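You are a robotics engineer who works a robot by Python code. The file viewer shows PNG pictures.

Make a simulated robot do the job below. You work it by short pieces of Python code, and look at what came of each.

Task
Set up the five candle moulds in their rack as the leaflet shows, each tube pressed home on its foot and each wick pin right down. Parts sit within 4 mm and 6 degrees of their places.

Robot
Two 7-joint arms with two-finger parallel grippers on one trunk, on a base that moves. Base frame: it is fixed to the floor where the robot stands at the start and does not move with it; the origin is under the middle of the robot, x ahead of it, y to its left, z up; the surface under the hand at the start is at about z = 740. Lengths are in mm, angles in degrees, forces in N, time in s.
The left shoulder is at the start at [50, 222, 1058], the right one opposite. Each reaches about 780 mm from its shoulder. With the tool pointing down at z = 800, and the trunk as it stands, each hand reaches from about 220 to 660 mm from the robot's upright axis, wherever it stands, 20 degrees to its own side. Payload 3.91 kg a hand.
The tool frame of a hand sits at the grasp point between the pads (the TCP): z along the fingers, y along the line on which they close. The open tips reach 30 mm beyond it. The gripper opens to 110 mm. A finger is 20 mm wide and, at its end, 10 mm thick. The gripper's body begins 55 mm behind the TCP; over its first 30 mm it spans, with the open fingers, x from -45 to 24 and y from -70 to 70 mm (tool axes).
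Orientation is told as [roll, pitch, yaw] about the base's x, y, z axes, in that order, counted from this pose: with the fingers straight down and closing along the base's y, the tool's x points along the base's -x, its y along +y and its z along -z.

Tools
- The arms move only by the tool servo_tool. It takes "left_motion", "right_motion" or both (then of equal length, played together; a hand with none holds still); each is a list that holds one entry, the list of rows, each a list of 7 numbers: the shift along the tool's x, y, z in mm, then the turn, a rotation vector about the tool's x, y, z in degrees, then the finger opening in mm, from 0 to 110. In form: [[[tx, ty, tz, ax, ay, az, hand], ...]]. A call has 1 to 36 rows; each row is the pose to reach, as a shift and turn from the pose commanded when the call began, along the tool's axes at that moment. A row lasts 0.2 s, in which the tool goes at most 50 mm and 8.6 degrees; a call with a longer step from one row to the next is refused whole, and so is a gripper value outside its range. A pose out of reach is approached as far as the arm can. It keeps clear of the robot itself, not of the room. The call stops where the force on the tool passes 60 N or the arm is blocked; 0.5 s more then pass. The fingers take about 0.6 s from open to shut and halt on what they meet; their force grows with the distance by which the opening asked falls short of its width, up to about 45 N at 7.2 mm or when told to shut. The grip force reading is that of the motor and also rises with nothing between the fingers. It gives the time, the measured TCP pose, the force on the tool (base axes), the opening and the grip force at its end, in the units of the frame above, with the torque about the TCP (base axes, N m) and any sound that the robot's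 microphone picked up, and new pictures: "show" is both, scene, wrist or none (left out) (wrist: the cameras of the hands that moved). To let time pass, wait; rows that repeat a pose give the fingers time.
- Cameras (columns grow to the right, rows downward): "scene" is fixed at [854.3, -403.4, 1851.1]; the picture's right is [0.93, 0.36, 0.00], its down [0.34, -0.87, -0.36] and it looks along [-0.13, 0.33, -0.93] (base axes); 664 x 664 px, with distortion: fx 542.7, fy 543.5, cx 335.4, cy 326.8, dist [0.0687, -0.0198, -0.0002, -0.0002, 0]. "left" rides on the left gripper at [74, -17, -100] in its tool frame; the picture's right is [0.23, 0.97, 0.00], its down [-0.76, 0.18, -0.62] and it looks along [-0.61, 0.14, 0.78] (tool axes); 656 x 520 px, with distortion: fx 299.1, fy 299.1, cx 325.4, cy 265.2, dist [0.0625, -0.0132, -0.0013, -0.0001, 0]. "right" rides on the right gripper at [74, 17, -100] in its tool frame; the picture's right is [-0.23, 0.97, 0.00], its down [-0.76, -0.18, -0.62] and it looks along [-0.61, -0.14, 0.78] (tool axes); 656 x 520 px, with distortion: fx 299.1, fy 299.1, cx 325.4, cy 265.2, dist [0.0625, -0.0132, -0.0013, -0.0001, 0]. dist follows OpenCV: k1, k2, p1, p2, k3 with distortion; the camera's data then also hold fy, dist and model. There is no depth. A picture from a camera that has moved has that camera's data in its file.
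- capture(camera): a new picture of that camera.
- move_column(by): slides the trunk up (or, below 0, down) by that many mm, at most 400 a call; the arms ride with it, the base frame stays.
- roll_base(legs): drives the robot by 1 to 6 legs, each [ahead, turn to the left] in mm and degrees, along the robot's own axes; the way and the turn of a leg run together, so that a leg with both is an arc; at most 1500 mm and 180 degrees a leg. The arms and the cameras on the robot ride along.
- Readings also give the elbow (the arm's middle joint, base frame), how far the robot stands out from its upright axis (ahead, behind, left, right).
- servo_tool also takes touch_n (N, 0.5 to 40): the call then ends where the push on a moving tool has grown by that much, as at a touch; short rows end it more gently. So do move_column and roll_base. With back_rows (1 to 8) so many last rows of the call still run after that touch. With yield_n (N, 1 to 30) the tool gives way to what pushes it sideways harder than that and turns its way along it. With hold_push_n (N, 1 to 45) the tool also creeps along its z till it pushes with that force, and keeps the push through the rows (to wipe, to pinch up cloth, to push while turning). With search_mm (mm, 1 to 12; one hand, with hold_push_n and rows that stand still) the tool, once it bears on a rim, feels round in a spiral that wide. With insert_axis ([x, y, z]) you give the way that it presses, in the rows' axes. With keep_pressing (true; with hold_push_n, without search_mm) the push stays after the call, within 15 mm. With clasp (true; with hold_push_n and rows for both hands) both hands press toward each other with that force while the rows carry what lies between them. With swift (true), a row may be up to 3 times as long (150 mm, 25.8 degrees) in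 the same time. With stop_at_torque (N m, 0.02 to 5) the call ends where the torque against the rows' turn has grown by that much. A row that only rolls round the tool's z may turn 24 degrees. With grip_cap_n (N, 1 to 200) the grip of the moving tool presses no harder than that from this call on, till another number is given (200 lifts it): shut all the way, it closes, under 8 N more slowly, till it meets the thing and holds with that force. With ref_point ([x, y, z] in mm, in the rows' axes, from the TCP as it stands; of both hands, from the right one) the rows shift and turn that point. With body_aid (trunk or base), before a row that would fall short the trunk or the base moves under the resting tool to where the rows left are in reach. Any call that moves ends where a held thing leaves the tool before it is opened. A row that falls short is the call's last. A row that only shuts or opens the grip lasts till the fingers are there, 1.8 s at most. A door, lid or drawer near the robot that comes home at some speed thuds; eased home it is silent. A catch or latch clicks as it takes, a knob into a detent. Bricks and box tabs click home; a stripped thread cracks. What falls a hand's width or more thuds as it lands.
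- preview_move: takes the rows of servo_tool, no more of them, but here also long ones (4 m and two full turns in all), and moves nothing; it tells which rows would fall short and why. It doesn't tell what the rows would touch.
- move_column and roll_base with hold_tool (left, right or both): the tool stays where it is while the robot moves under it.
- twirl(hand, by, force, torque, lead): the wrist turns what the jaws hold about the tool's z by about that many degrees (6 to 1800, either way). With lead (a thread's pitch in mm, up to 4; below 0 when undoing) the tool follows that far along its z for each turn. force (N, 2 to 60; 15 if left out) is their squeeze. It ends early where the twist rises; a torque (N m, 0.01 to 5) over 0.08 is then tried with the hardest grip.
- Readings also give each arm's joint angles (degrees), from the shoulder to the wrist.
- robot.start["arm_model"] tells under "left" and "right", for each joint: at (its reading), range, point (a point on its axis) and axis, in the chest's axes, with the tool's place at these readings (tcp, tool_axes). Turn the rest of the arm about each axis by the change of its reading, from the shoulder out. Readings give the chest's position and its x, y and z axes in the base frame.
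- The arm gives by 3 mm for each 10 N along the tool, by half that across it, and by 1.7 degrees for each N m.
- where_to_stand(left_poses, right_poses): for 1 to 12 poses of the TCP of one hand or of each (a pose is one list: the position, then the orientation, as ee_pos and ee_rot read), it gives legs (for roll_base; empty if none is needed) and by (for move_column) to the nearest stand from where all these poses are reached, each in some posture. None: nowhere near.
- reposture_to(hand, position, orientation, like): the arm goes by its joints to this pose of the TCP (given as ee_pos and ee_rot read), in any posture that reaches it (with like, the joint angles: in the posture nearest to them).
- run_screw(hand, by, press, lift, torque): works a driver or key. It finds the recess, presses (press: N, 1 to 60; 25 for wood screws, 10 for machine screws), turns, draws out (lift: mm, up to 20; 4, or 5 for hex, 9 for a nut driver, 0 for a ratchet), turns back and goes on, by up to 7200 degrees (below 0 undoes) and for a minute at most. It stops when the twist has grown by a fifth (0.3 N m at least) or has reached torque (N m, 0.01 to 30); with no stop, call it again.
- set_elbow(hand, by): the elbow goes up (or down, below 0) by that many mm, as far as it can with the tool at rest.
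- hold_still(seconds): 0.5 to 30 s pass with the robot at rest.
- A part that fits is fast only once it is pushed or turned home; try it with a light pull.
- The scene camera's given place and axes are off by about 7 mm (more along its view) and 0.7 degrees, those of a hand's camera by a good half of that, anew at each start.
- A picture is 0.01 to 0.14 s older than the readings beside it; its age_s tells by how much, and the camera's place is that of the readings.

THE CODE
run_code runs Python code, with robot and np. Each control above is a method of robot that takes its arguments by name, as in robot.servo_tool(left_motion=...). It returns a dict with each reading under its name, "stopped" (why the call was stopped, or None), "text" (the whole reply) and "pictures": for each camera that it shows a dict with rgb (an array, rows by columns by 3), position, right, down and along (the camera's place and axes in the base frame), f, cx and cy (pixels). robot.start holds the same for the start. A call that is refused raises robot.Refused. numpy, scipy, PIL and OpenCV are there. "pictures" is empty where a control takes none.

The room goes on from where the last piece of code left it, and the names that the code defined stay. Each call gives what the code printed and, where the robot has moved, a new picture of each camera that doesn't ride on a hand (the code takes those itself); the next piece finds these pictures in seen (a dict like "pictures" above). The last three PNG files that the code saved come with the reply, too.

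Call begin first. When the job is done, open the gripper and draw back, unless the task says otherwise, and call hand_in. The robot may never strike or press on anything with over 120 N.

Request:
begin()

```text
The code runs in /workdir/runs/start0.
clock: 0.0
left_ee_pos: [353.9, 195.5, 1148.0]
left_ee_rot: [0.0, 0.0, 0.1]
left_ft_force: [0.1, -0.1, 0.1]
left_wrist_torque: [-0.02, 0.0, 0.01]
left_width: 110.1
left_finger_force: 0.0
left_joint angles: [129.8, 44.1, -86.2, 98.2, 125.5, -115.2, 63.3]
left_elbow: [222.3, 413.4, 1204.7]
right_ee_pos: [519.0, -243.1, 1088.4]
right_ee_rot: [-0.1, -0.1, 0.0]
right_ft_force: [0.7, -0.4, 0.1]
right_wrist_torque: [0.02, 0.02, 0.02]
right_width: 110.3
right_finger_force: 0.1
right_joint angles: [111.1, 33.7, -82.0, 64.3, -81.8, 115.2, -146.2]
right_elbow: [290.8, -369.7, 1154.5]
trunk travel left (down, up): [-300.0, 182.0]
robot x, y, heading: [4.4, 0.1, 0.1]
stands out: [564.0, 293.0, 479.0, 436.0]
chest position: [0.2, 0.8, 1058.6]
chest axes: [[1.0, 0.0, 0.0], [0.0, 1.0, 0.0], [0.0, 0.0, 1.0]]
at 0 s; pictures: scene
```

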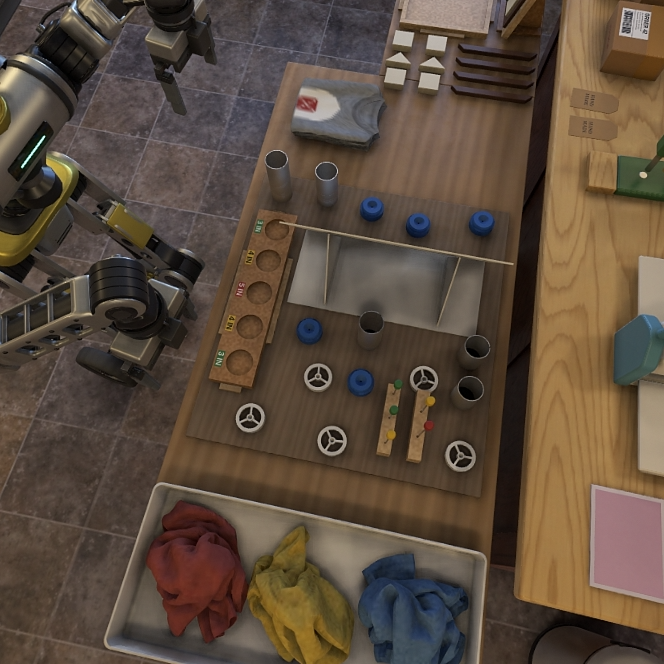

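```python
from PIL import Image
import cv2, json
print(robot.start.keys())
print(robot.start['text'])
print(robot.start['arm_model'])
def save(p,name,scale=1):
    im=Image.fromarray(np.asarray(p['rgb'] if isinstance(p,dict) else p).astype(np.uint8))
    if scale!=1: im=im.resize((int(im.width*scale),int(im.height*scale)),Image.LANCZOS)
    im.save(name)
r=robot.capture(camera='left'); L=r['pictures']['left']; print({k:v for k,v in L.items() if k!='rgb'})
r=robot.capture(camera='right'); R=r['pictures']['right']; print({k:v for k,v in R.items() if k!='rgb'})
save(L,'l.png',1.5); save(R,'r.png',1.5)
S=robot.start['pictures']['scene']; print({k:v for k,v in S.items() if k!='rgb'})
save(S['rgb'][130:510,170:530],'s.png',3)
```

```text
dict_keys(['stopped', 'text', 'clock', 'left_ee_pos', 'left_ee_rot', 'left_ft_force', 'left_wrist_torque', 'left_width', 'left_finger_force', 'left_joint angles', 'left_elbow', 'right_ee_pos', 'right_ee_rot', 'right_ft_force', 'right_wrist_torque', 'right_width', 'right_finger_force', 'right_joint angles', 'right_elbow', 'trunk travel left (down, up)', 'robot x, y, heading', 'stands out', 'chest position', 'chest axes', 'pictures', 'arm_model'])
clock: 0.0
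left_ee_pos: [353.9, 195.5, 1148.0]
left_ee_rot: [0.0, 0.0, 0.1]
left_ft_force: [0.1, -0.1, 0.1]
left_wrist_torque: [-0.02, 0.0, 0.01]
left_width: 110.1
left_finger_force: 0.0
left_joint angles: [129.8, 44.1, -86.2, 98.2, 125.5, -115.2, 63.3]
left_elbow: [222.3, 413.4, 1204.7]
right_ee_pos: [519.0, -243.1, 1088.4]
right_ee_rot: [-0.1, -0.1, 0.0]
right_ft_force: [0.7, -0.4, 0.1]
right_wrist_torque: [0.02, 0.02, 0.02]
right_width: 110.3
right_finger_force: 0.1
right_joint angles: [111.1, 33.7, -82.0, 64.3, -81.8, 115.2, -146.2]
right_elbow: [290.8, -369.7, 1154.5]
trunk travel left (down, up): [-300.0, 182.0]
robot x, y, heading: [4.4, 0.1, 0.1]
stands out: [564.0, 293.0, 479.0, 436.0]
chest position: [0.2, 0.8, 1058.6]
chest axes: [[1.0, 0.0, 0.0], [0.0, 1.0, 0.0], [0.0, 0.0, 1.0]]
{'left': {'at': [129.79, 44.13, -86.2, 98.16, 125.45, -115.17, 63.27], 'range': [[-66.0, 170.0], [-23.0, 147.0], [-147.0, 147.0], [2.0, 144.0], [-164.0, 164.0], [-115.0, 115.0], [-172.0, 172.0]], 'point': [[50.0, 157.8, 0.0], [50.0, 222.2, 0.0], [99.2, 284.4, 41.0], [223.9, 415.1, 146.6], [273.9, 352.5, 196.3], [353.8, 194.3, 279.6], [353.8, 194.3, 224.6]], 'axis': [[0.0, -1.0, 0.0], [-0.64, 0.0, 0.7683], [-0.5514, -0.6963, -0.4594], [0.6741, -0.0476, -0.7371], [-0.4081, 0.8078, -0.4254], [-0.8925, -0.451, -0.0002], [-0.0003, 0.0, 1.0]], 'slides': [False, False, False, False, False, False, False], 'tcp': [353.8, 194.3, 89.6], 'tool_axes': [[-1.0, -0.0013, -0.0003], [-0.0013, 1.0, 0.0], [0.0003, 0.0, -1.0]]}, 'right': {'at': [111.12, 33.67, -81.99, 64.35, -81.84, 115.16, -146.25], 'range': [[-66.0, 170.0], [-23.0, 147.0], [-147.0, 147.0], [2.0, 144.0], [-164.0, 164.0], [-115.0, 115.0], [-172.0, 172.0]], 'point': [[50.0, -157.8, 0.0], [50.0, -222.2, 0.0], [119.3, -271.7, 26.8], [290.3, -370.8, 95.8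], [369.6, -341.6, 137.6], [517.0, -243.1, 220.9], [517.0, -243.1, 165.9]], 'axis': [[0.0, -1.0, 0.0], [0.3604, 0.0, -0.9328], [0.7763, -0.5545, 0.2999], [-0.429, -0.116, 0.8958], [0.7524, 0.5028, 0.4254], [-0.5556, 0.8314, 0.0], [0.0002, 0.0002, -1.0]], 'slides': [False, False, False, False, False, False, False], 'tcp': [517.0, -243.0, 30.9], 'tool_axes': [[-1.0, 0.0, -0.0002], [0.0, 1.0, 0.0002], [0.0002, 0.0002, -1.0]]}}
{'position': array([ 280.5,  177.7, 1248.5]), 'right': array([-2.291e-01,  9.734e-01, -8.000e-04]), 'down': array([0.761 , 0.1796, 0.6234]), 'along': array([ 0.607 ,  0.1423, -0.7819]), 'f': 299.1, 'cx': 325.4, 'cy': 265.2, 'fy': 299.1, 'dist': array([ 0.0625, -0.0132, -0.0013, -0.0001,  0.    ]), 'model': 'radial', 'age_s': 0.078}
{'position': array([ 444.3, -225.8, 1189.9]), 'right': array([ 0.2265,  0.974 , -0.0013]), 'down': array([ 0.7617, -0.1763,  0.6234]), 'along': array([ 0.6071, -0.1421, -0.7819]), 'f': 299.1, 'cx': 325.4, 'cy': 265.2, 'fy': 299.1, 'dist': array([ 0.0625, -0.0132, -0.0013, -0.0001,  0.    ]), 'model': 'radial', 'age_s': 0.091}
{'position': array([ 854.3, -403.4, 1851.1]), 'right': array([0.9328, 0.3603, 0.    ]), 'down': array([ 0.3365, -0.8712, -0.3574]), 'along': array([-0.1288,  0.3334, -0.9339]), 'f': 542.7, 'cx': 335.4, 'cy': 326.8, 'fy': 543.5, 'dist': array([ 0.0687, -0.0198, -0.0002, -0.0002,  0.    ]), 'model': 'radial', 'age_s': 0.067}
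at 0 s; pictures: l.png, r.png, s.png
```

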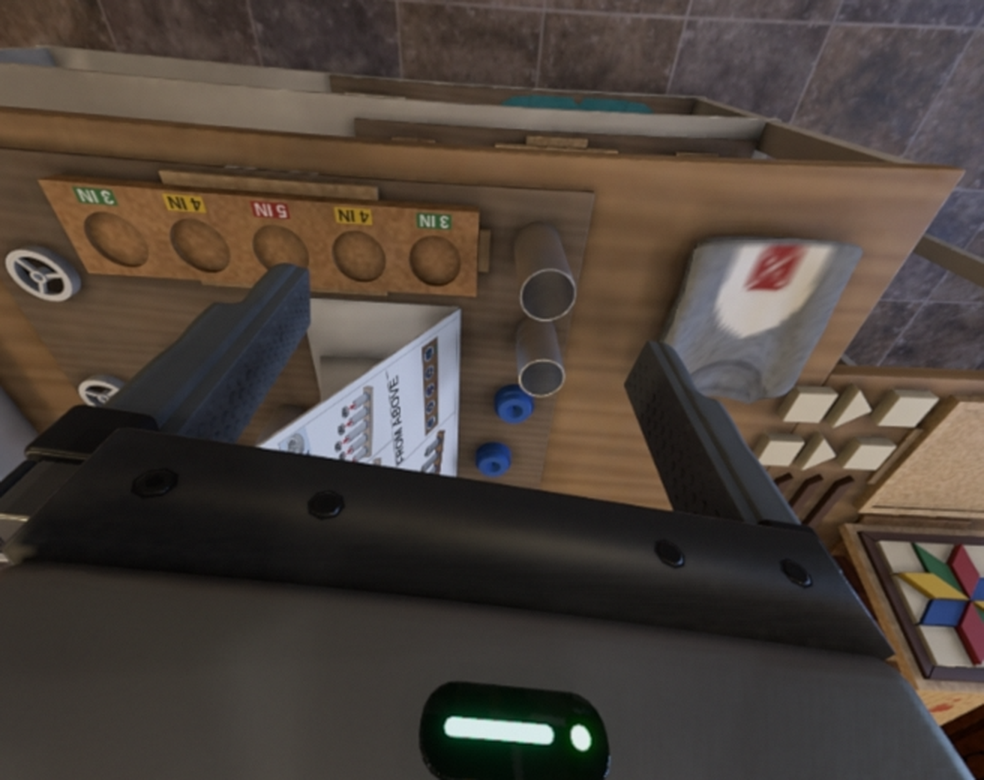

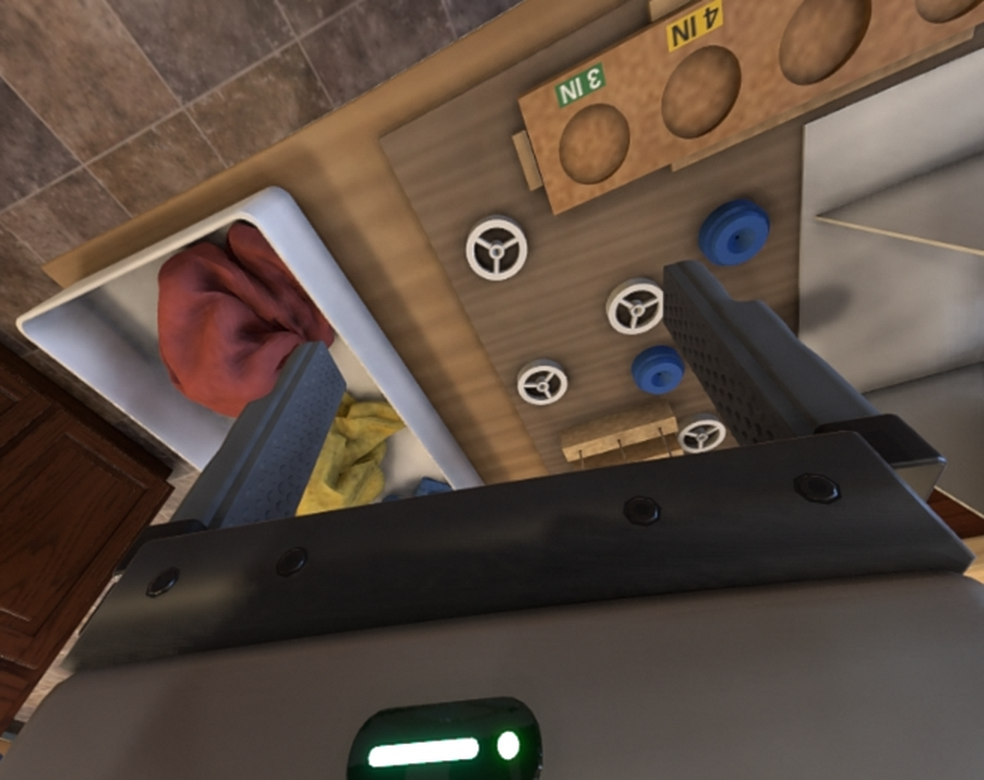

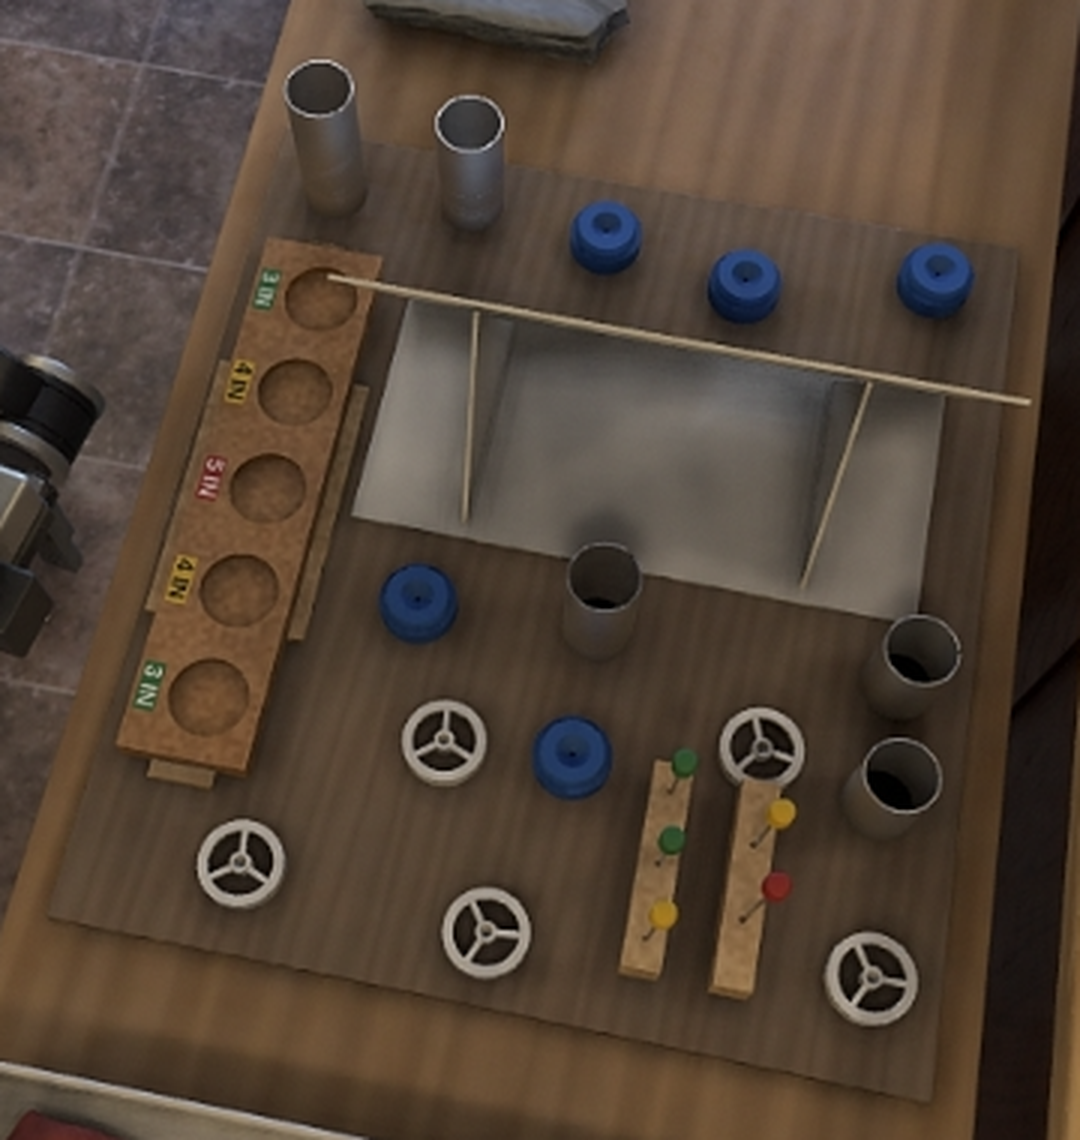

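```python
from scipy.spatial.transform import Rotation as Rot
R0=np.diag([-1.,1,-1])
def rpy2R(r): return Rot.from_euler('xyz',r,degrees=True).as_matrix()@R0
def R2rpy(Rm): return Rot.from_matrix(Rm@R0.T).as_euler('xyz',degrees=True)
def Kof(p): return np.array([[p['f'],0,p['cx']],[0,p.get('fy',p['f']),p['cy']],[0,0,1.]])
def Cof(p):
    M=np.array([p['right'],p['down'],p['along']]).T
    U,_,Vt=np.linalg.svd(M); return U@Vt
def ray(p,uv):
    uv=np.array(uv,float).reshape(-1,1,2)
    n=cv2.undistortPointsIter(uv,Kof(p),np.array(p['dist'],float),None,None,(3,50,1e-9)).reshape(-1,2)
    d=np.c_[n,np.ones(len(n))]@Cof(p).T
    return d/np.linalg.norm(d,axis=1,keepdims=True)
def onz(p,uv,z):
    d=ray(p,uv); t=(z-p['position'][2])/d[:,2]
    o=p['position']+d*t[:,None]
    return o[0] if len(o)==1 else o
def proj(p,X):
    X=np.array(X,float).reshape(-1,3); c=(X-p['position'])@Cof(p)
    x=c[:,0]/c[:,2]; y=c[:,1]/c[:,2]; k1,k2,p1,p2,k3=p['dist']; r2=x*x+y*y
    g=1+k1*r2+k2*r2*r2+k3*r2**3
    xd=x*g+2*p1*x*y+p2*(r2+2*x*x); yd=y*g+p1*(r2+2*y*y)+2*p2*x*y
    o=np.c_[p['f']*xd+p['cx'],p.get('fy',p['f'])*yd+p['cy']]
    o[(c[:,2]<=0)|(r2>3)]=-1e4
    return o
def tri(obs):
    A=np.zeros((3,3)); b=np.zeros(3)
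    for p,uv in obs:
        d=ray(p,uv)[0]; M=np.eye(3)-np.outer(d,d); A+=M; b+=M@p['position']
    X=np.linalg.solve(A,b)
    return X,[np.round(proj(p,X)[0]-uv,1) for p,uv in obs]
def ortho(p,z,x0,x1,y0,y1,s=2,grid=50):
    # up = +x, left = +y
    xs=np.arange(x1,x0,-1/s); ys=np.arange(y1,y0,-1/s)
    XX,YY=np.meshgrid(xs,ys,indexing='ij')
    uv=proj(p,np.c_[XX.ravel(),YY.ravel(),np.full(XX.size,z)]).astype(np.float32)
    im=cv2.remap(np.asarray(p['rgb']).astype(np.uint8),uv[:,0].reshape(XX.shape),uv[:,1].reshape(XX.shape),cv2.INTER_CUBIC)
    im=np.ascontiguousarray(im)
    if grid:
        ov=im.copy()
        for x in np.arange(np.ceil(x0/grid)*grid,x1,grid):
            r=int(round((x1-x)*s)); cv2.line(ov,(0,r),(im.shape[1],r),(0,255,255),1); cv2.putText(im,str(int(x)),(2,r-2),0,0.4,(255,255,0),1);cv2.putText(ov,str(int(x)),(2,r-2),0,0.4,(255,255,0),1)
        for y in np.arange(np.ceil(y0/grid)*grid,y1,grid):
            c=int(round((y1-y)*s)); cv2.line(ov,(c,0),(c,im.shape[0]),(0,255,255),1); cv2.putText(im,str(int(y)),(c+2,12),0,0.4,(255,255,0),1);cv2.putText(ov,str(int(y)),(c+2,12),0,0.4,(255,255,0),1)
        im=cv2.addWeighted(im,0.7,ov,0.3,0)
    return im
np.set_printoptions(precision=2,suppress=True,linewidth=160)
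save(ortho(S,745,250,1000,-450,400,1.4),'o.png')
def s3(u,v): return (170+(u+.5)/3-.5,130+(v+.5)/3-.5)
def h15(u,v): return ((u+.5)/1.5-.5,(v+.5)/1.5-.5)
print('wheel',tri([(S,s3(241,862)),(R,h15(496,251)),(L,h15(39,274))]))
print('wheel2',tri([(S,s3(486,931)),(R,h15(541,384))]))
print('tubeA',tri([(S,s3(320,88)),(L,h15(548,294))]))
print('tubeB',tri([(S,s3(469,124)),(L,h15(541,376))]))
print('board top corner',tri([(S,s3(329,277)),(L,h15(461,309))]))
print('rack corner',tri([(S,s3(118,744)),(R,h15(518,98)),(L,h15(38,180))]))
print('label5',tri([(S,s3(210,478)),(L,h15(270,210))]))
```

```text
wheel (array([ 608.65, -257.22,  752.15]), [array([-1.4, -0.1]), array([-0.3,  2.1]), array([2.1, 0. ])])
wheel2 (array([ 782.72, -238.54,  744.94]), [array([ 0.1, -0.1]), array([-0.2, -0. ])])
tubeA (array([451.68, 275.8 , 853.64]), [array([-0.1,  0.1]), array([0.1, 0.1])])
tubeB (array([559.13, 304.02, 830.27]), [array([ 0.3, -0.4]), array([-0.5, -0.5])])
board top corner (array([506.6 , 185.02, 789.72]), [array([ 6.4, -6. ]), array([-8.6, -8.7])])
rack corner (array([ 495.5 , -214.05,  761.46]), [array([-2.5, -0.6]), array([0. , 6.3]), array([ 2.4, -0.7])])
label5 (array([473.03,  -7.41, 758.42]), [array([-0.7,  0.3]), array([0.9, 1. ])])
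at 0 s; pictures: o.png
```

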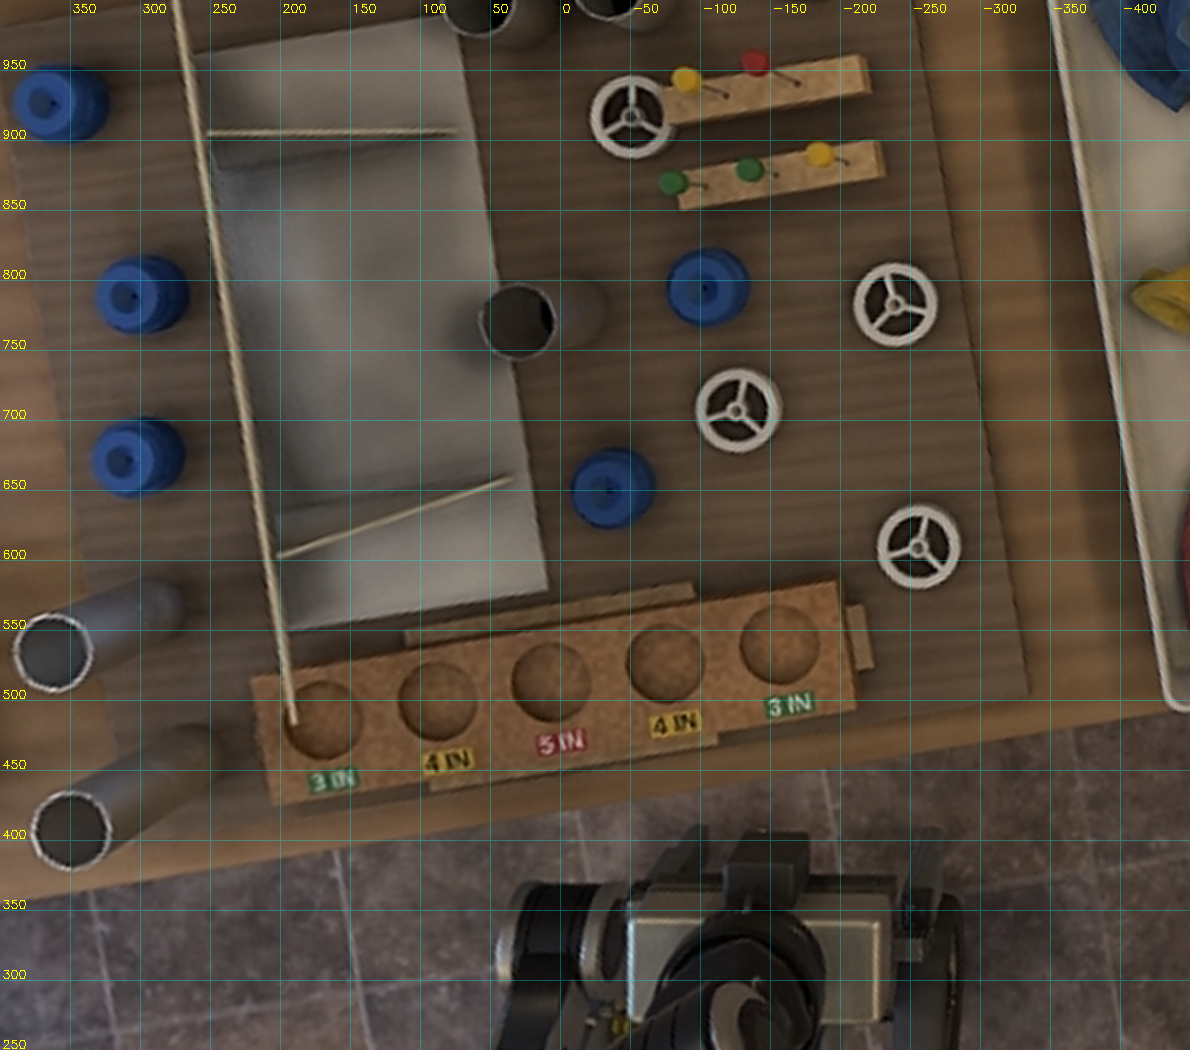

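```python
ST={'r':robot.start}
def upd(r):
    if 'left_ee_pos' in r: ST['r']=r
    return r
def pose(h):
    r=ST['r']; return np.array(r[h+'_ee_pos'],float), rpy2R(r[h+'_ee_rot'])
GR={'left':110.,'right':110.}
def mkrows(h,wps,step=40,astep=7,grip=None,start=None):
    p0,Ra=pose(h) if start is None else start
    rows=[]; pc,Rc=p0,Ra; g=GR[h] if grip is None else grip
    for w in wps:
        p=np.array(w[0],float); Rm=Rc if (len(w)<2 or w[1] is None) else (w[1] if np.ndim(w[1])==2 else rpy2R(w[1]))
        rv=Rot.from_matrix(Rc.T@Rm).as_rotvec()
        n=max(1,int(np.ceil(np.linalg.norm(p-pc)/step)),int(np.ceil(np.degrees(np.linalg.norm(rv))/astep)))
        for i in range(1,n+1):
            t=i/n; pi=pc+(p-pc)*t; Ri=Rc@Rot.from_rotvec(rv*t).as_matrix()
            rows.append([*map(float,Ra.T@(pi-p0)),*map(float,Rot.from_matrix(Ra.T@Ri).as_rotvec(degrees=True)),float(g)])
        pc,Rc=p,Rm
    return rows
def brief(r,h):
    print(h,'t',r['clock'],'pos',r[h+'_ee_pos'],'rot',r[h+'_ee_rot'],'F',r[h+'_ft_force'],'T',r[h+'_wrist_torque'],'w',r[h+'_width'],'gf',r[h+'_finger_force'],'stop:',r['stopped'])
    known=('clock','left_','right_','trunk travel','robot x','stands out','chest')
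    for l in r['text'].split('\n'):
        if l.strip() and not l.startswith(known): print('   >',l)
def prev(h,*wps):
    rows=mkrows(h,wps,step=60,astep=12)
    r=robot.preview_move(**{h+'_motion':[rows]}); print(r['text']); return r
def go(h,*wps,step=40,astep=7,grip=None,quiet=False,**kw):
    if grip is not None: GR[h]=float(grip)
    rows=mkrows(h,wps,step,astep)
    assert len(rows)<=36,len(rows)
    r=upd(robot.servo_tool(**{h+'_motion':[rows]},**kw))
    if not quiet or r['stopped']: brief(r,h)
    return r
def cap(c):
    r=robot.capture(camera=c); return r['pictures'][c]
def Rlook(yaw,tilt=0,roll=0):
    # tilt>0: fingers point toward the yaw direction
    return Rot.from_euler('z',yaw,degrees=True).as_matrix()@Rot.from_euler('y',-tilt,degrees=True).as_matrix()@Rot.from_euler('x',roll,degrees=True).as_matrix()@R0
prev('left',([500,380,1130],Rlook(-45,15)),([660,350,1030],Rlook(-65,35)))
for uv in [(190,268),(204,268),(110,385),(130,378),(150,335)]:
    print(uv,onz(S,uv,100),onz(S,uv,250))
print(robot.where_to_stand(right_poses=[[950,30,800,0,0,10]])['text'])
save(S['rgb'][0:450,0:320],'s.png',2.5)
```

```text
left hand would fall short: row 7, 8 (row 7: the arm is stretched; short by 4.0 mm and 0.0 degrees; no clear posture reaches the last pose from here; it does with the base 100.0 mm ahead and 0.0 to the left; it does with the tool turned by [10.0, -22.0, 17.0] degrees about the base axes; with body_aid the robot looks for a place from which the rows are in reach)
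(190, 268) [ 45.76 244.11 100.  ] [115.02 188.65 250.  ]
(204, 268) [ 92.08 262.22 100.  ] [157.37 205.21 250.  ]
(110, 385) [  -3.5 -235.3  100. ] [  69.98 -249.7   250.  ]
(130, 378) [  45.17 -191.42  100.  ] [ 114.48 -209.58  250.  ]
(150, 335) [ 34.13 -33.88 100.  ] [104.38 -65.54 250.  ]
legs: None
by: None
at 0 s; pictures: scene, s.png
```

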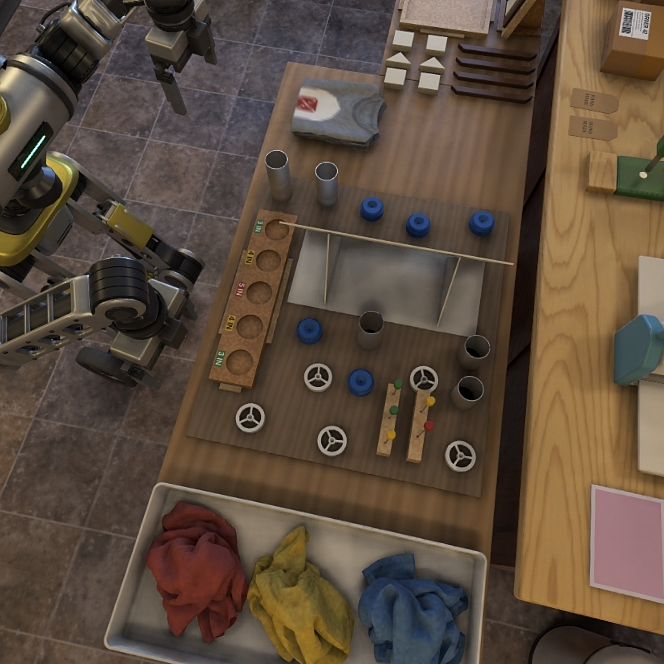

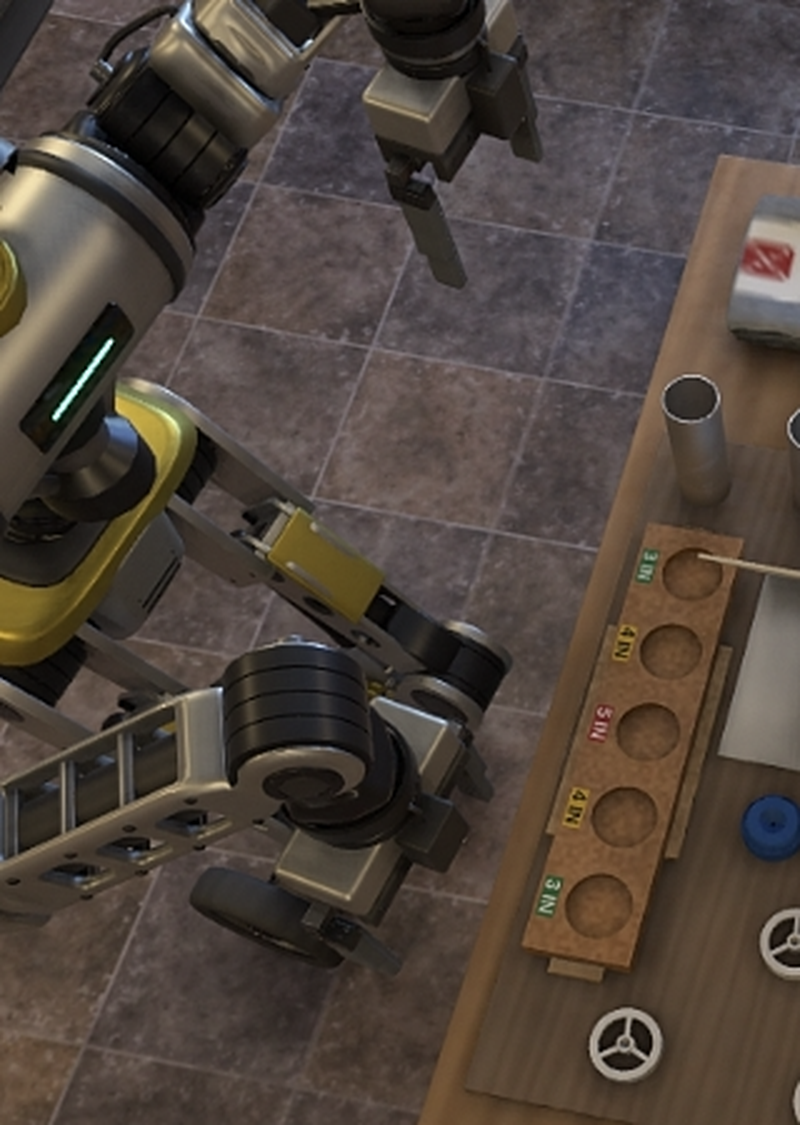

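```python
prev('left',([480,370,1130],Rlook(-45,15)),([630,350,1030],Rlook(-60,38)))
r=go('left',([480,370,1130],Rlook(-45,15)),([630,350,1030],Rlook(-60,38)),step=25,astep=6)
print(r['left_joint angles'], r['stands out'], r['chest position'])
L1=cap('left'); save(L1['rgb'][::-1,::-1],'l.png',2)
```

```text
every row is in reach
left t 4.0 pos [629.5, 350.3, 1030.0] rot [-0.1, -38.2, -60.0] F [0.3, 0.2, 0.5] T [0.01, 0.02, 0.01] w 110.1 gf 0.0 stop: None
   > left joints allow a turn about the tool's z of: [100.0, -240.0]
[101.5, 34.3, -83.4, 22.9, 117.6, -90.1, -67.4] [700.0, 293.0, 504.0, 436.0] [0.3, 0.8, 1058.6]
at 4 s; pictures: scene, l.png
```

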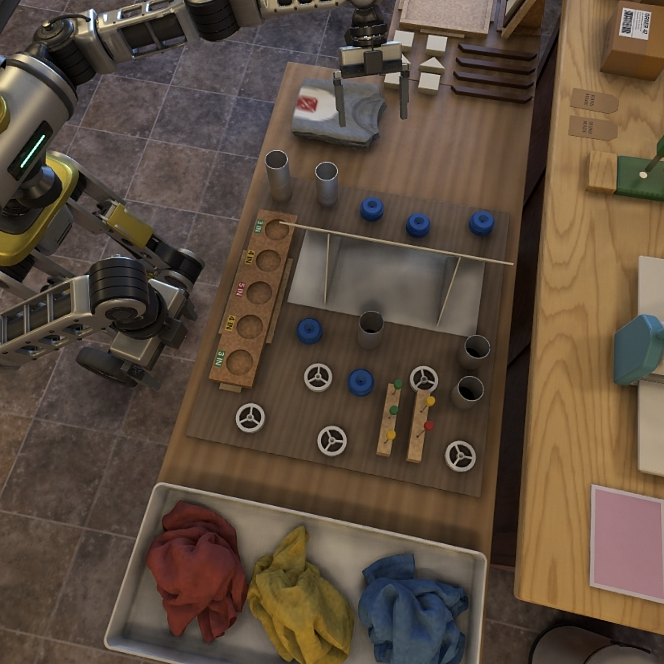

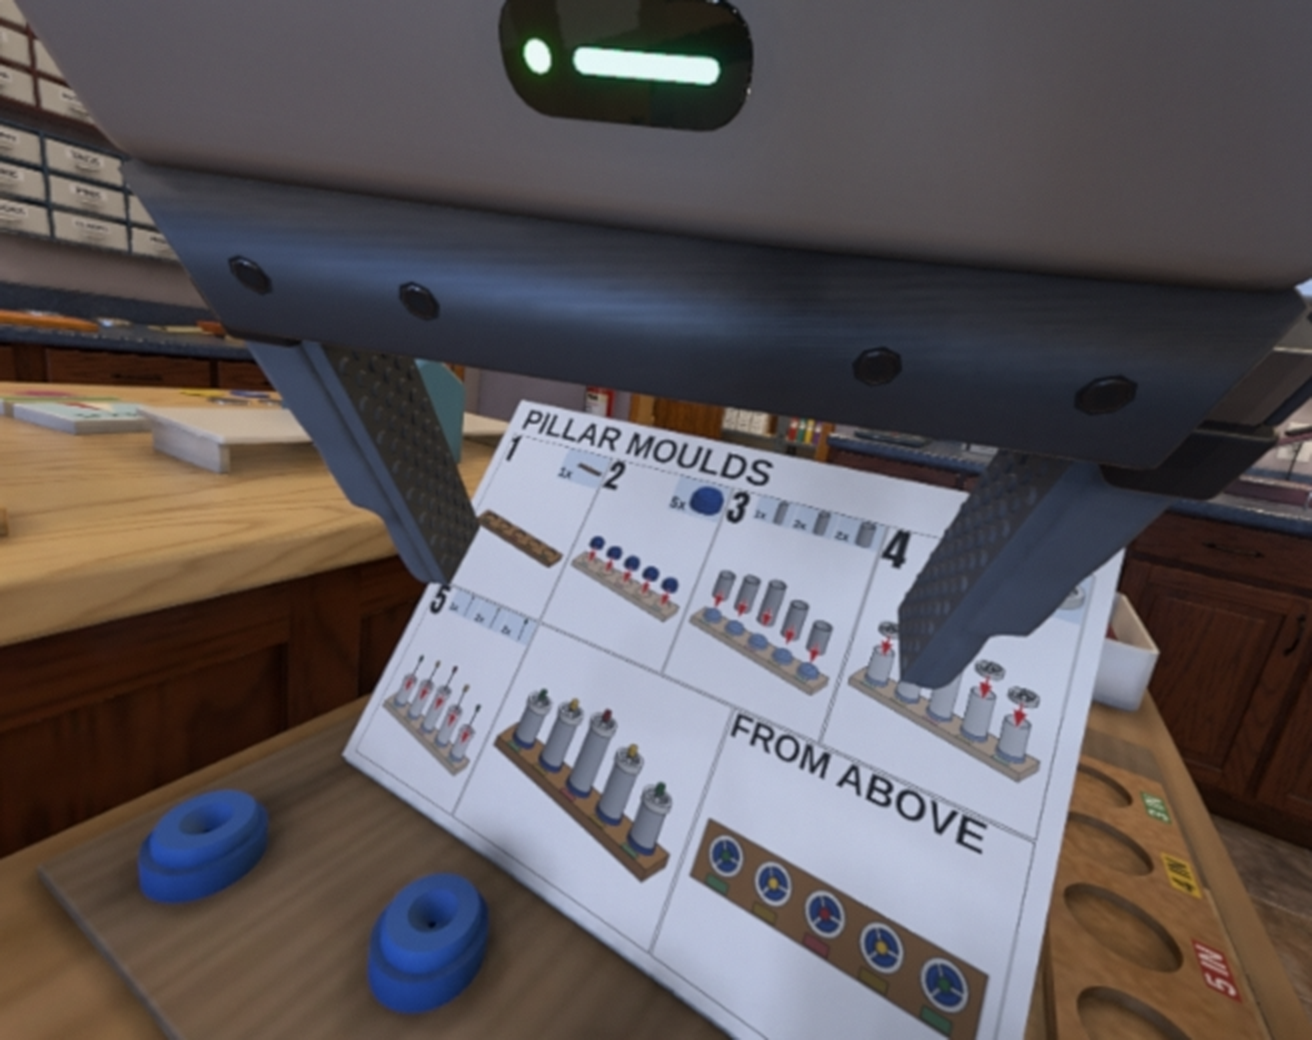

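```python
def f2(u,v,s=2): return (655-((u+.5)/s-.5),519-((v+.5)/s-.5))
print('top far',tri([(S,s3(1030,402)),(L1,f2(522,401))]))
print('top near',tri([(S,s3(329,277)),(L1,f2(1130,520))]))
print('bottom far',onz(L1,f2(343,756),742), 'bottom near',onz(L,h15(461,309),742))
print('foot far',tri([(S,s3(940,265)),(L1,f2(206,817))]))
print('foot mid',tri([(S,s3(746,272)),(L1,f2(436,908))]))
prev('left',([650,290,1000],Rlook(-60,38)))
```

```text
top far (array([ 982.31,  115.94, 1010.84]), [array([ 0.5, -0.3]), array([-0.5, -0.3])])
top near (array([ 568.76,   45.38, 1014.8 ]), [array([-2.8, -1.3]), array([ 6.9, -0.1])])
bottom far [962.59 264.42 742.  ] bottom near [543.71 204.32 742.  ]
foot far (array([924.98, 354.77, 767.83]), [array([ 0.1, -0.1]), array([-0.2, -0.1])])
foot mid (array([786.74, 293.94, 768.57]), [array([-1. ,  0.4]), array([2.1, 1. ])])
every row is in reach
at 4 s; pictures: scene
```

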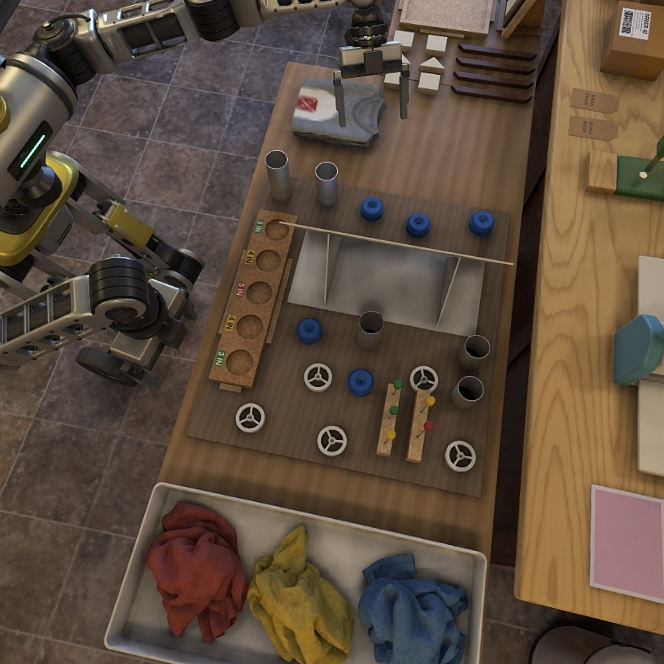

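```python
def board(p,s=3,a0=-10,a1=430,b0=-10,b1=325):
    O=np.array([982,116,1011.]); ex=np.array([569,45,1012.])-O; ex/=np.linalg.norm(ex); ey=np.array([957,268,742.])-O; ey-=ex*(ey@ex); ey/=np.linalg.norm(ey)
    A,B=np.meshgrid(np.arange(a0,a1,1/s),np.arange(b0,b1,1/s))
    X=O+A.reshape(-1,1)*ex+B.reshape(-1,1)*ey
    uv=proj(p,X).astype(np.float32)
    return cv2.remap(np.asarray(p['rgb']).astype(np.uint8),uv[:,0].reshape(A.shape),uv[:,1].reshape(A.shape),cv2.INTER_CUBIC)
prev('left',([670,225,1010],Rlook(-62,30)),([635,245,905],Rlook(-70,32)))
r=go('left',([670,225,1010],Rlook(-62,30)),step=20,astep=6)
L2=cap('left'); save(board(L2),'a.png')
r=go('left',([635,245,905],Rlook(-70,32)),step=20,astep=6)
L3=cap('left'); save(board(L3),'b.png'); save(L3['rgb'][::-1,::-1],'l.png',2)
```

```text
left hand would fall short: row 3 (row 3: the arm is stretched; short by 30.0 mm and 2.0 degrees; another posture of the arm reaches the last pose; with body_aid the robot looks for a place from which the rows are in reach)
left t 5.7 pos [661.5, 247.5, 1013.1] rot [0.1, -31.7, -61.4] F [0.0, -0.6, 0.1] T [0.02, 0.0, 0.03] w 110.1 gf 0.0 stop: None
   > left hand out of reach, approached as far as the arm can: row 6 (row 6: the arm is stretched; short by 9.0 mm and 1.0 degrees)
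   > left joints allow a turn about the tool's z of: [110.0, -240.0]
left t 7.4 pos [633.5, 246.5, 905.4] rot [0.4, -31.8, -70.4] F [-0.1, -0.4, -0.3] T [0.01, 0.0, 0.04] w 110.1 gf 0.1 stop: None
   > left joints allow a turn about the tool's z of: [110.0, -240.0]
at 7 s; pictures: scene, a.png, b.png, l.png
```

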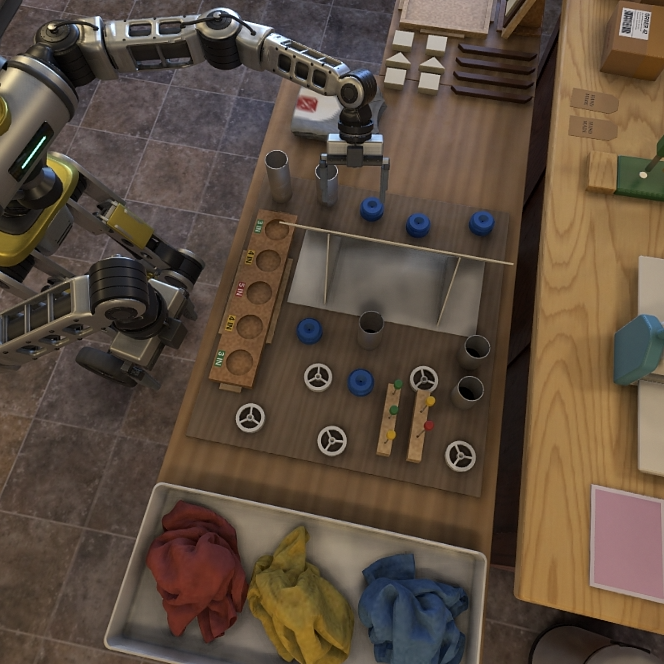

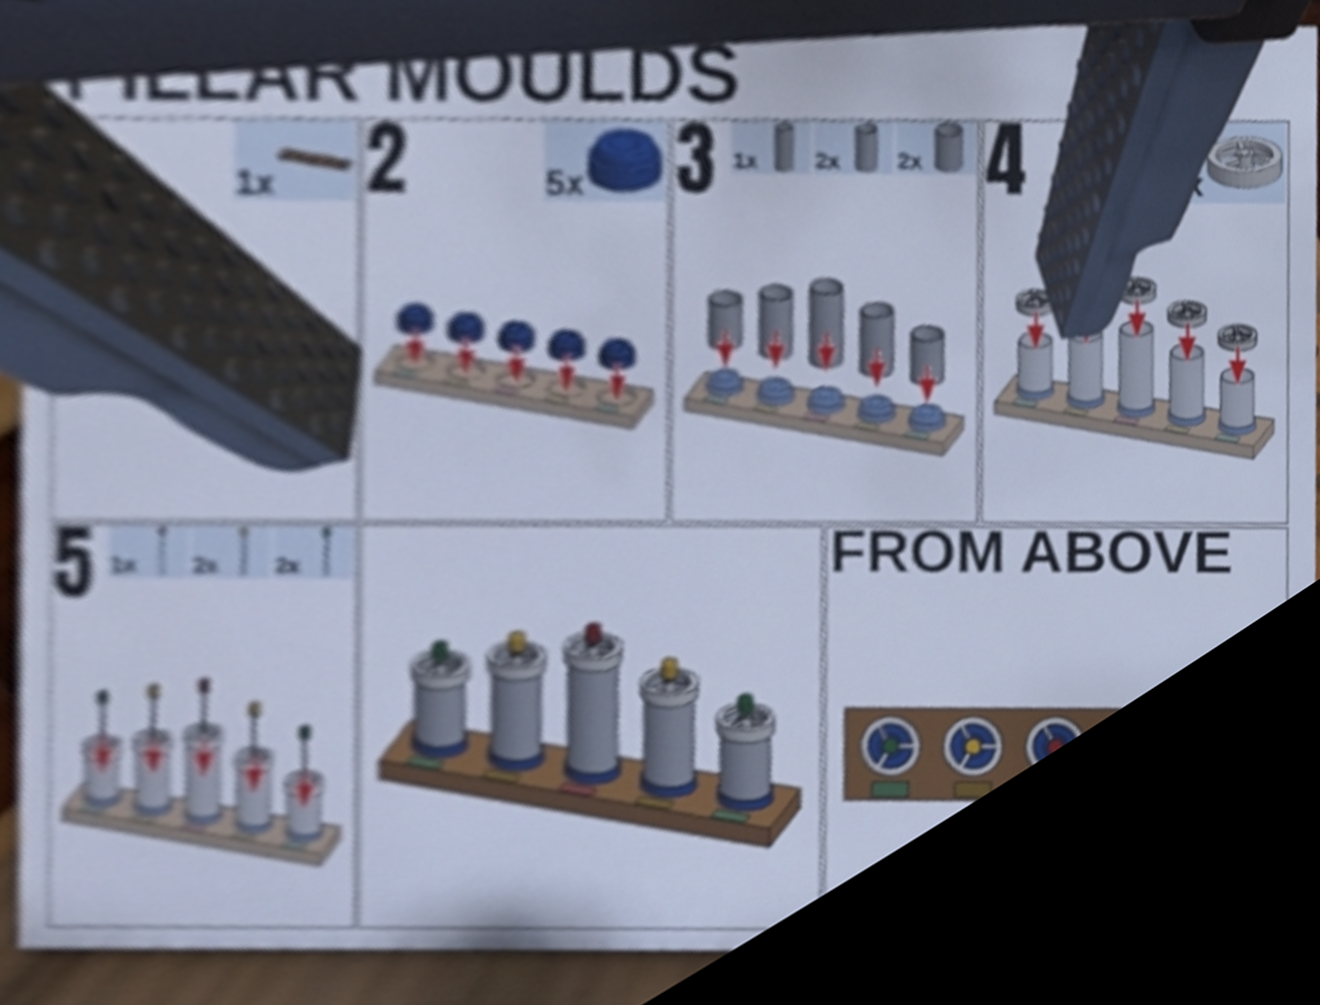

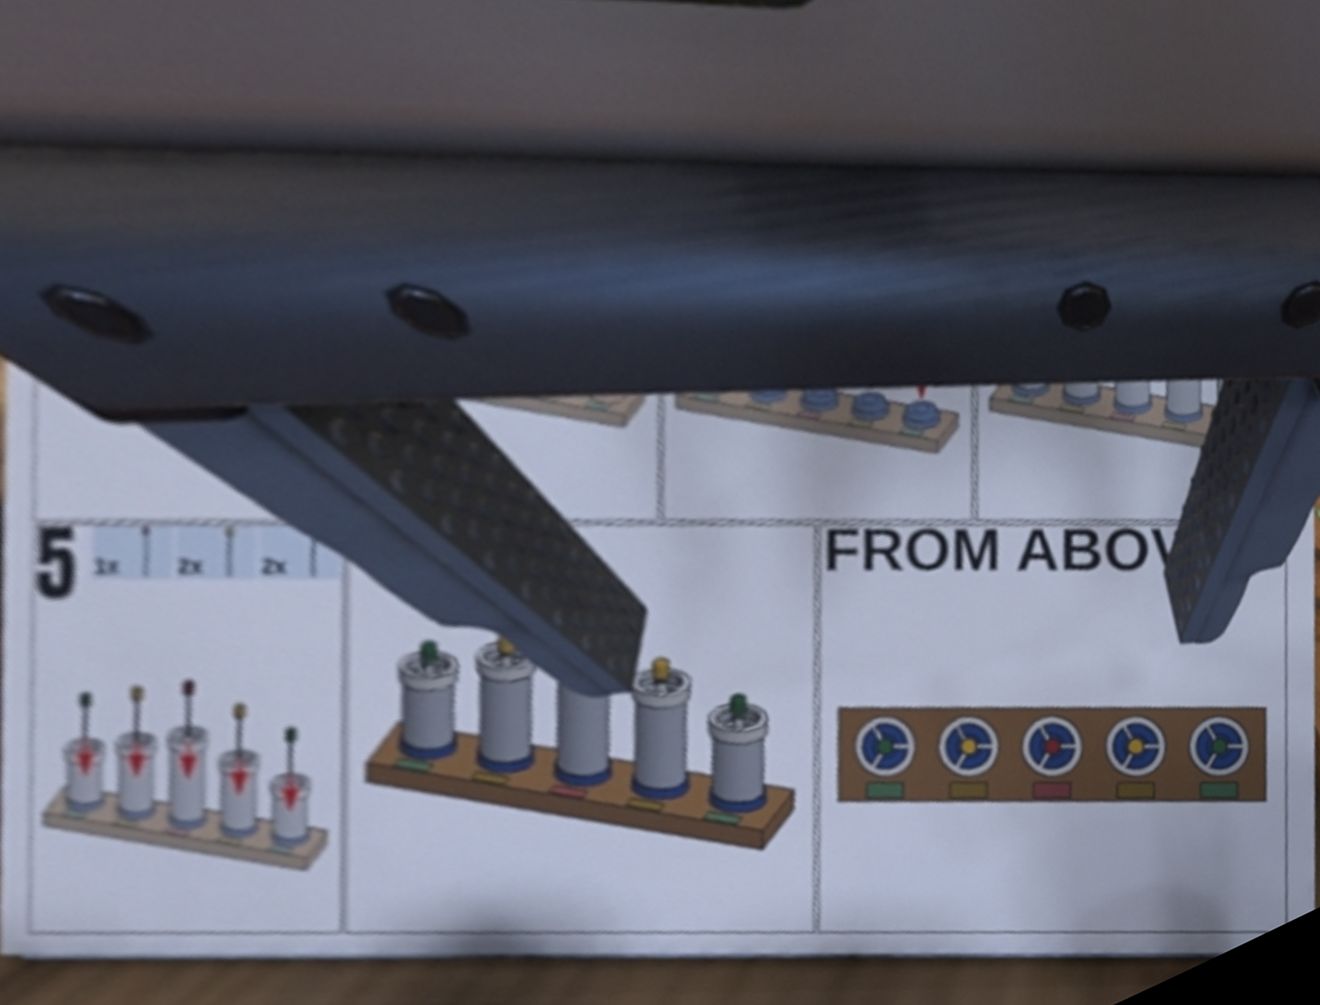

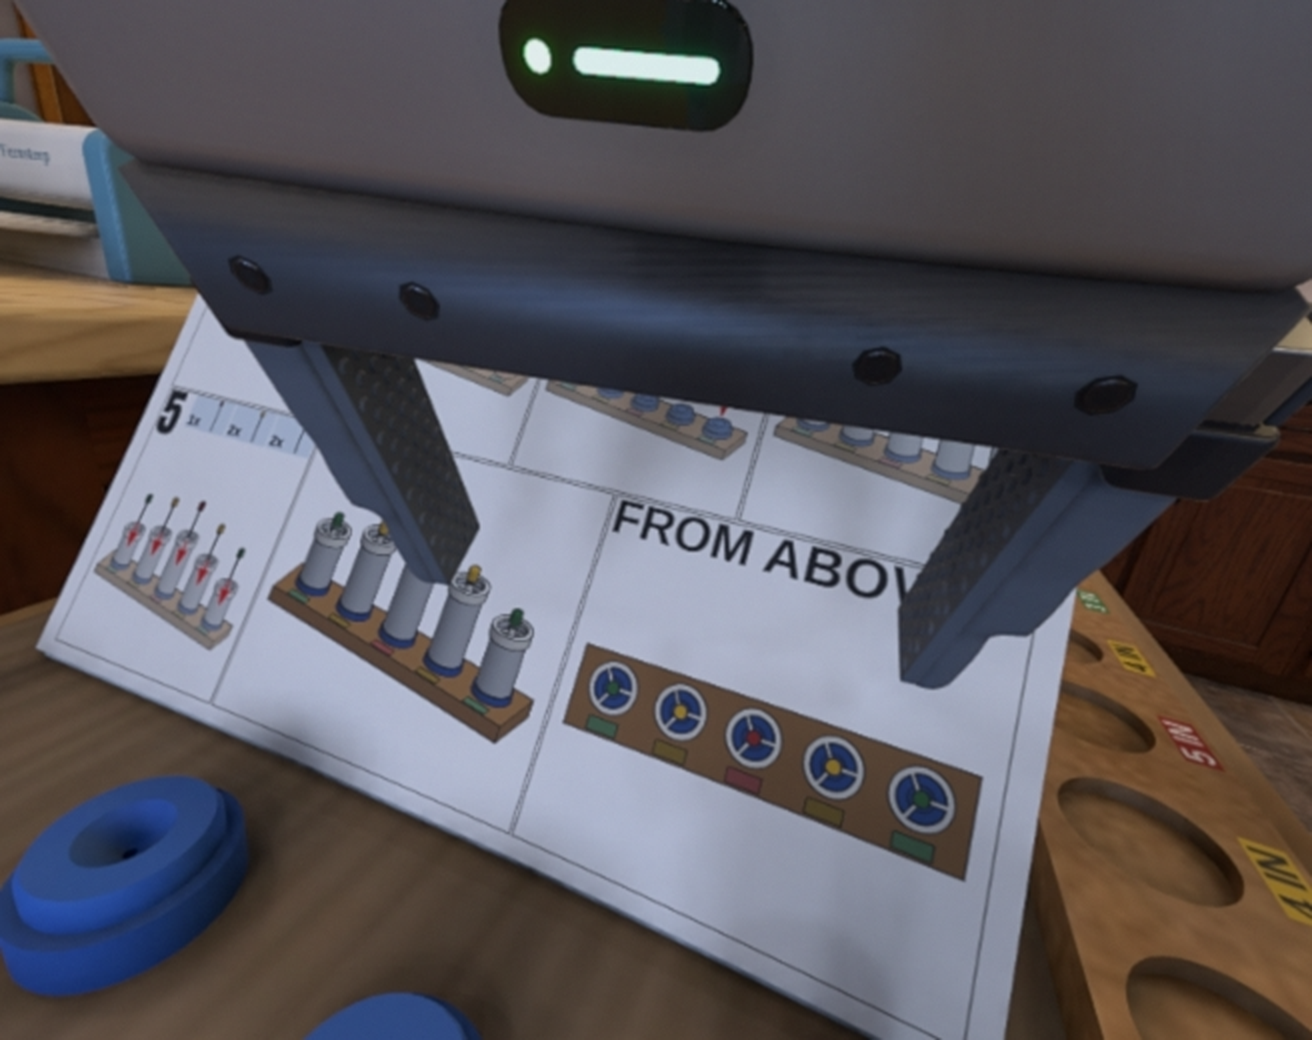

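```python
r=go('left',([600,300,1000],Rlook(-60,25)),([480,350,1080],Rlook(-20,10)),step=25,astep=6)
def P6(p,Rm): return [*map(float,p),*map(float,R2rpy(Rm))]
for nm,h,p in [('W5','right',[1020,-225,765]),('TD','right',[970,30,810]),('F3','left',[925,355,765]),('pinR','right',[940,-170,890]),('W4','right',[917,-52,765]),('F5','right',[795,-107,765])]:
    for tilt in [0,15,30,45]:
        r=robot.where_to_stand(**{h+'_poses':[P6(p,Rlook(10,tilt))]})
        print(nm,tilt,r['legs'],r['by'])
```

```text
left t 10.4 pos [481.8, 350.9, 1079.2] rot [-0.2, -9.9, -19.8] F [0.2, -0.2, 0.4] T [-0.02, 0.0, 0.0] w 110.1 gf 0.2 stop: None
   > left joints allow a turn about the tool's z of: [170.0, -170.0]
W5 0 None None
W5 15 None None
W5 30 None None
W5 45 [[0.0, -68.2], [403.9, 0.0], [0.0, 158.2]] -100.0
TD 0 None None
TD 15 None None
TD 30 None None
TD 45 [[0.0, 45.0], [106.1, 0.0], [0.0, 15.0]] -100.0
F3 0 None None
F3 15 None None
F3 30 None None
F3 45 [[0.0, 45.0], [106.1, 0.0], [0.0, -105.0]] -100.0
pinR 0 None None
pinR 15 [[0.0, -68.2], [403.9, 0.0], [0.0, 158.2]] 0.0
pinR 30 [[0.0, -68.2], [403.9, 0.0], [0.0, 158.2]] 0.0
pinR 45 [[0.0, -45.0], [106.1, 0.0], [0.0, 105.0]] 0.0
W4 0 None None
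W4 15 None None
W4 30 [[75.0, 0.0], [0.0, 60.0]] -100.0
W4 45 [[75.0, 0.0], [0.0, 60.0]] -100.0
F5 0 [[75.0, 0.0], [0.0, 60.0]] -100.0
F5 15 [[75.0, 0.0], [0.0, 60.0]] 0.0
F5 30 [[75.0, 0.0], [0.0, 30.0]] -100.0
F5 45 [[75.0, 0.0], [0.0, 30.0]] 0.0
at 10 s; pictures: scene
```

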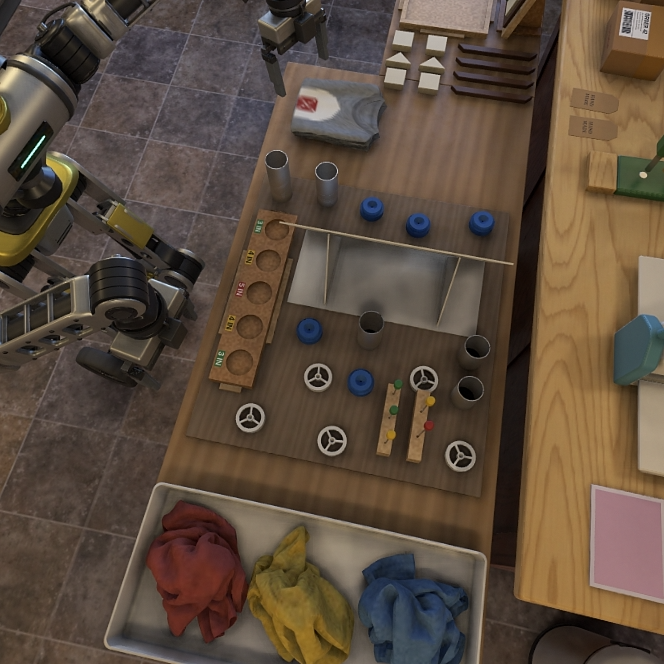

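```python
prev('left',([300,480,1050],Rlook(-60,10)),([230,480,950],Rlook(-85,15)))
r=go('left',([300,480,1050],Rlook(-60,10)),([230,480,950],Rlook(-85,15)),step=25,astep=6)
print(r['left_joint angles'], r['stands out'])
L4=cap('left'); save(L4['rgb'][::-1,::-1],'l.png',2)
```

```text
left hand would fall short: row 4, 5, 6, 7 (row 4: joint 1, 6 at its end (1 is at the shoulder); short by 34.0 mm and 6.0 degrees; another posture of the arm reaches the last pose; with body_aid the robot looks for a place from which the rows are in reach)
left t 13.7 pos [328.3, 461.3, 1055.5] rot [0.0, -10.0, -54.2] F [-0.6, 0.1, -0.3] T [0.01, 0.0, -0.03] w 110.1 gf 0.1 stop: None
   > left hand out of reach, approached as far as the arm can: row 8 (row 8: joint 1, 6 at its end (1 is at the shoulder); short by 8.0 mm and 1.0 degrees)
   > left joints allow a turn about the tool's z of: [130.0, -210.0]
[154.8, 87.7, -120.3, 98.2, 105.4, -115.9, -38.2] [565.0, 293.0, 571.0, 436.0]
at 14 s; pictures: scene, l.png
```

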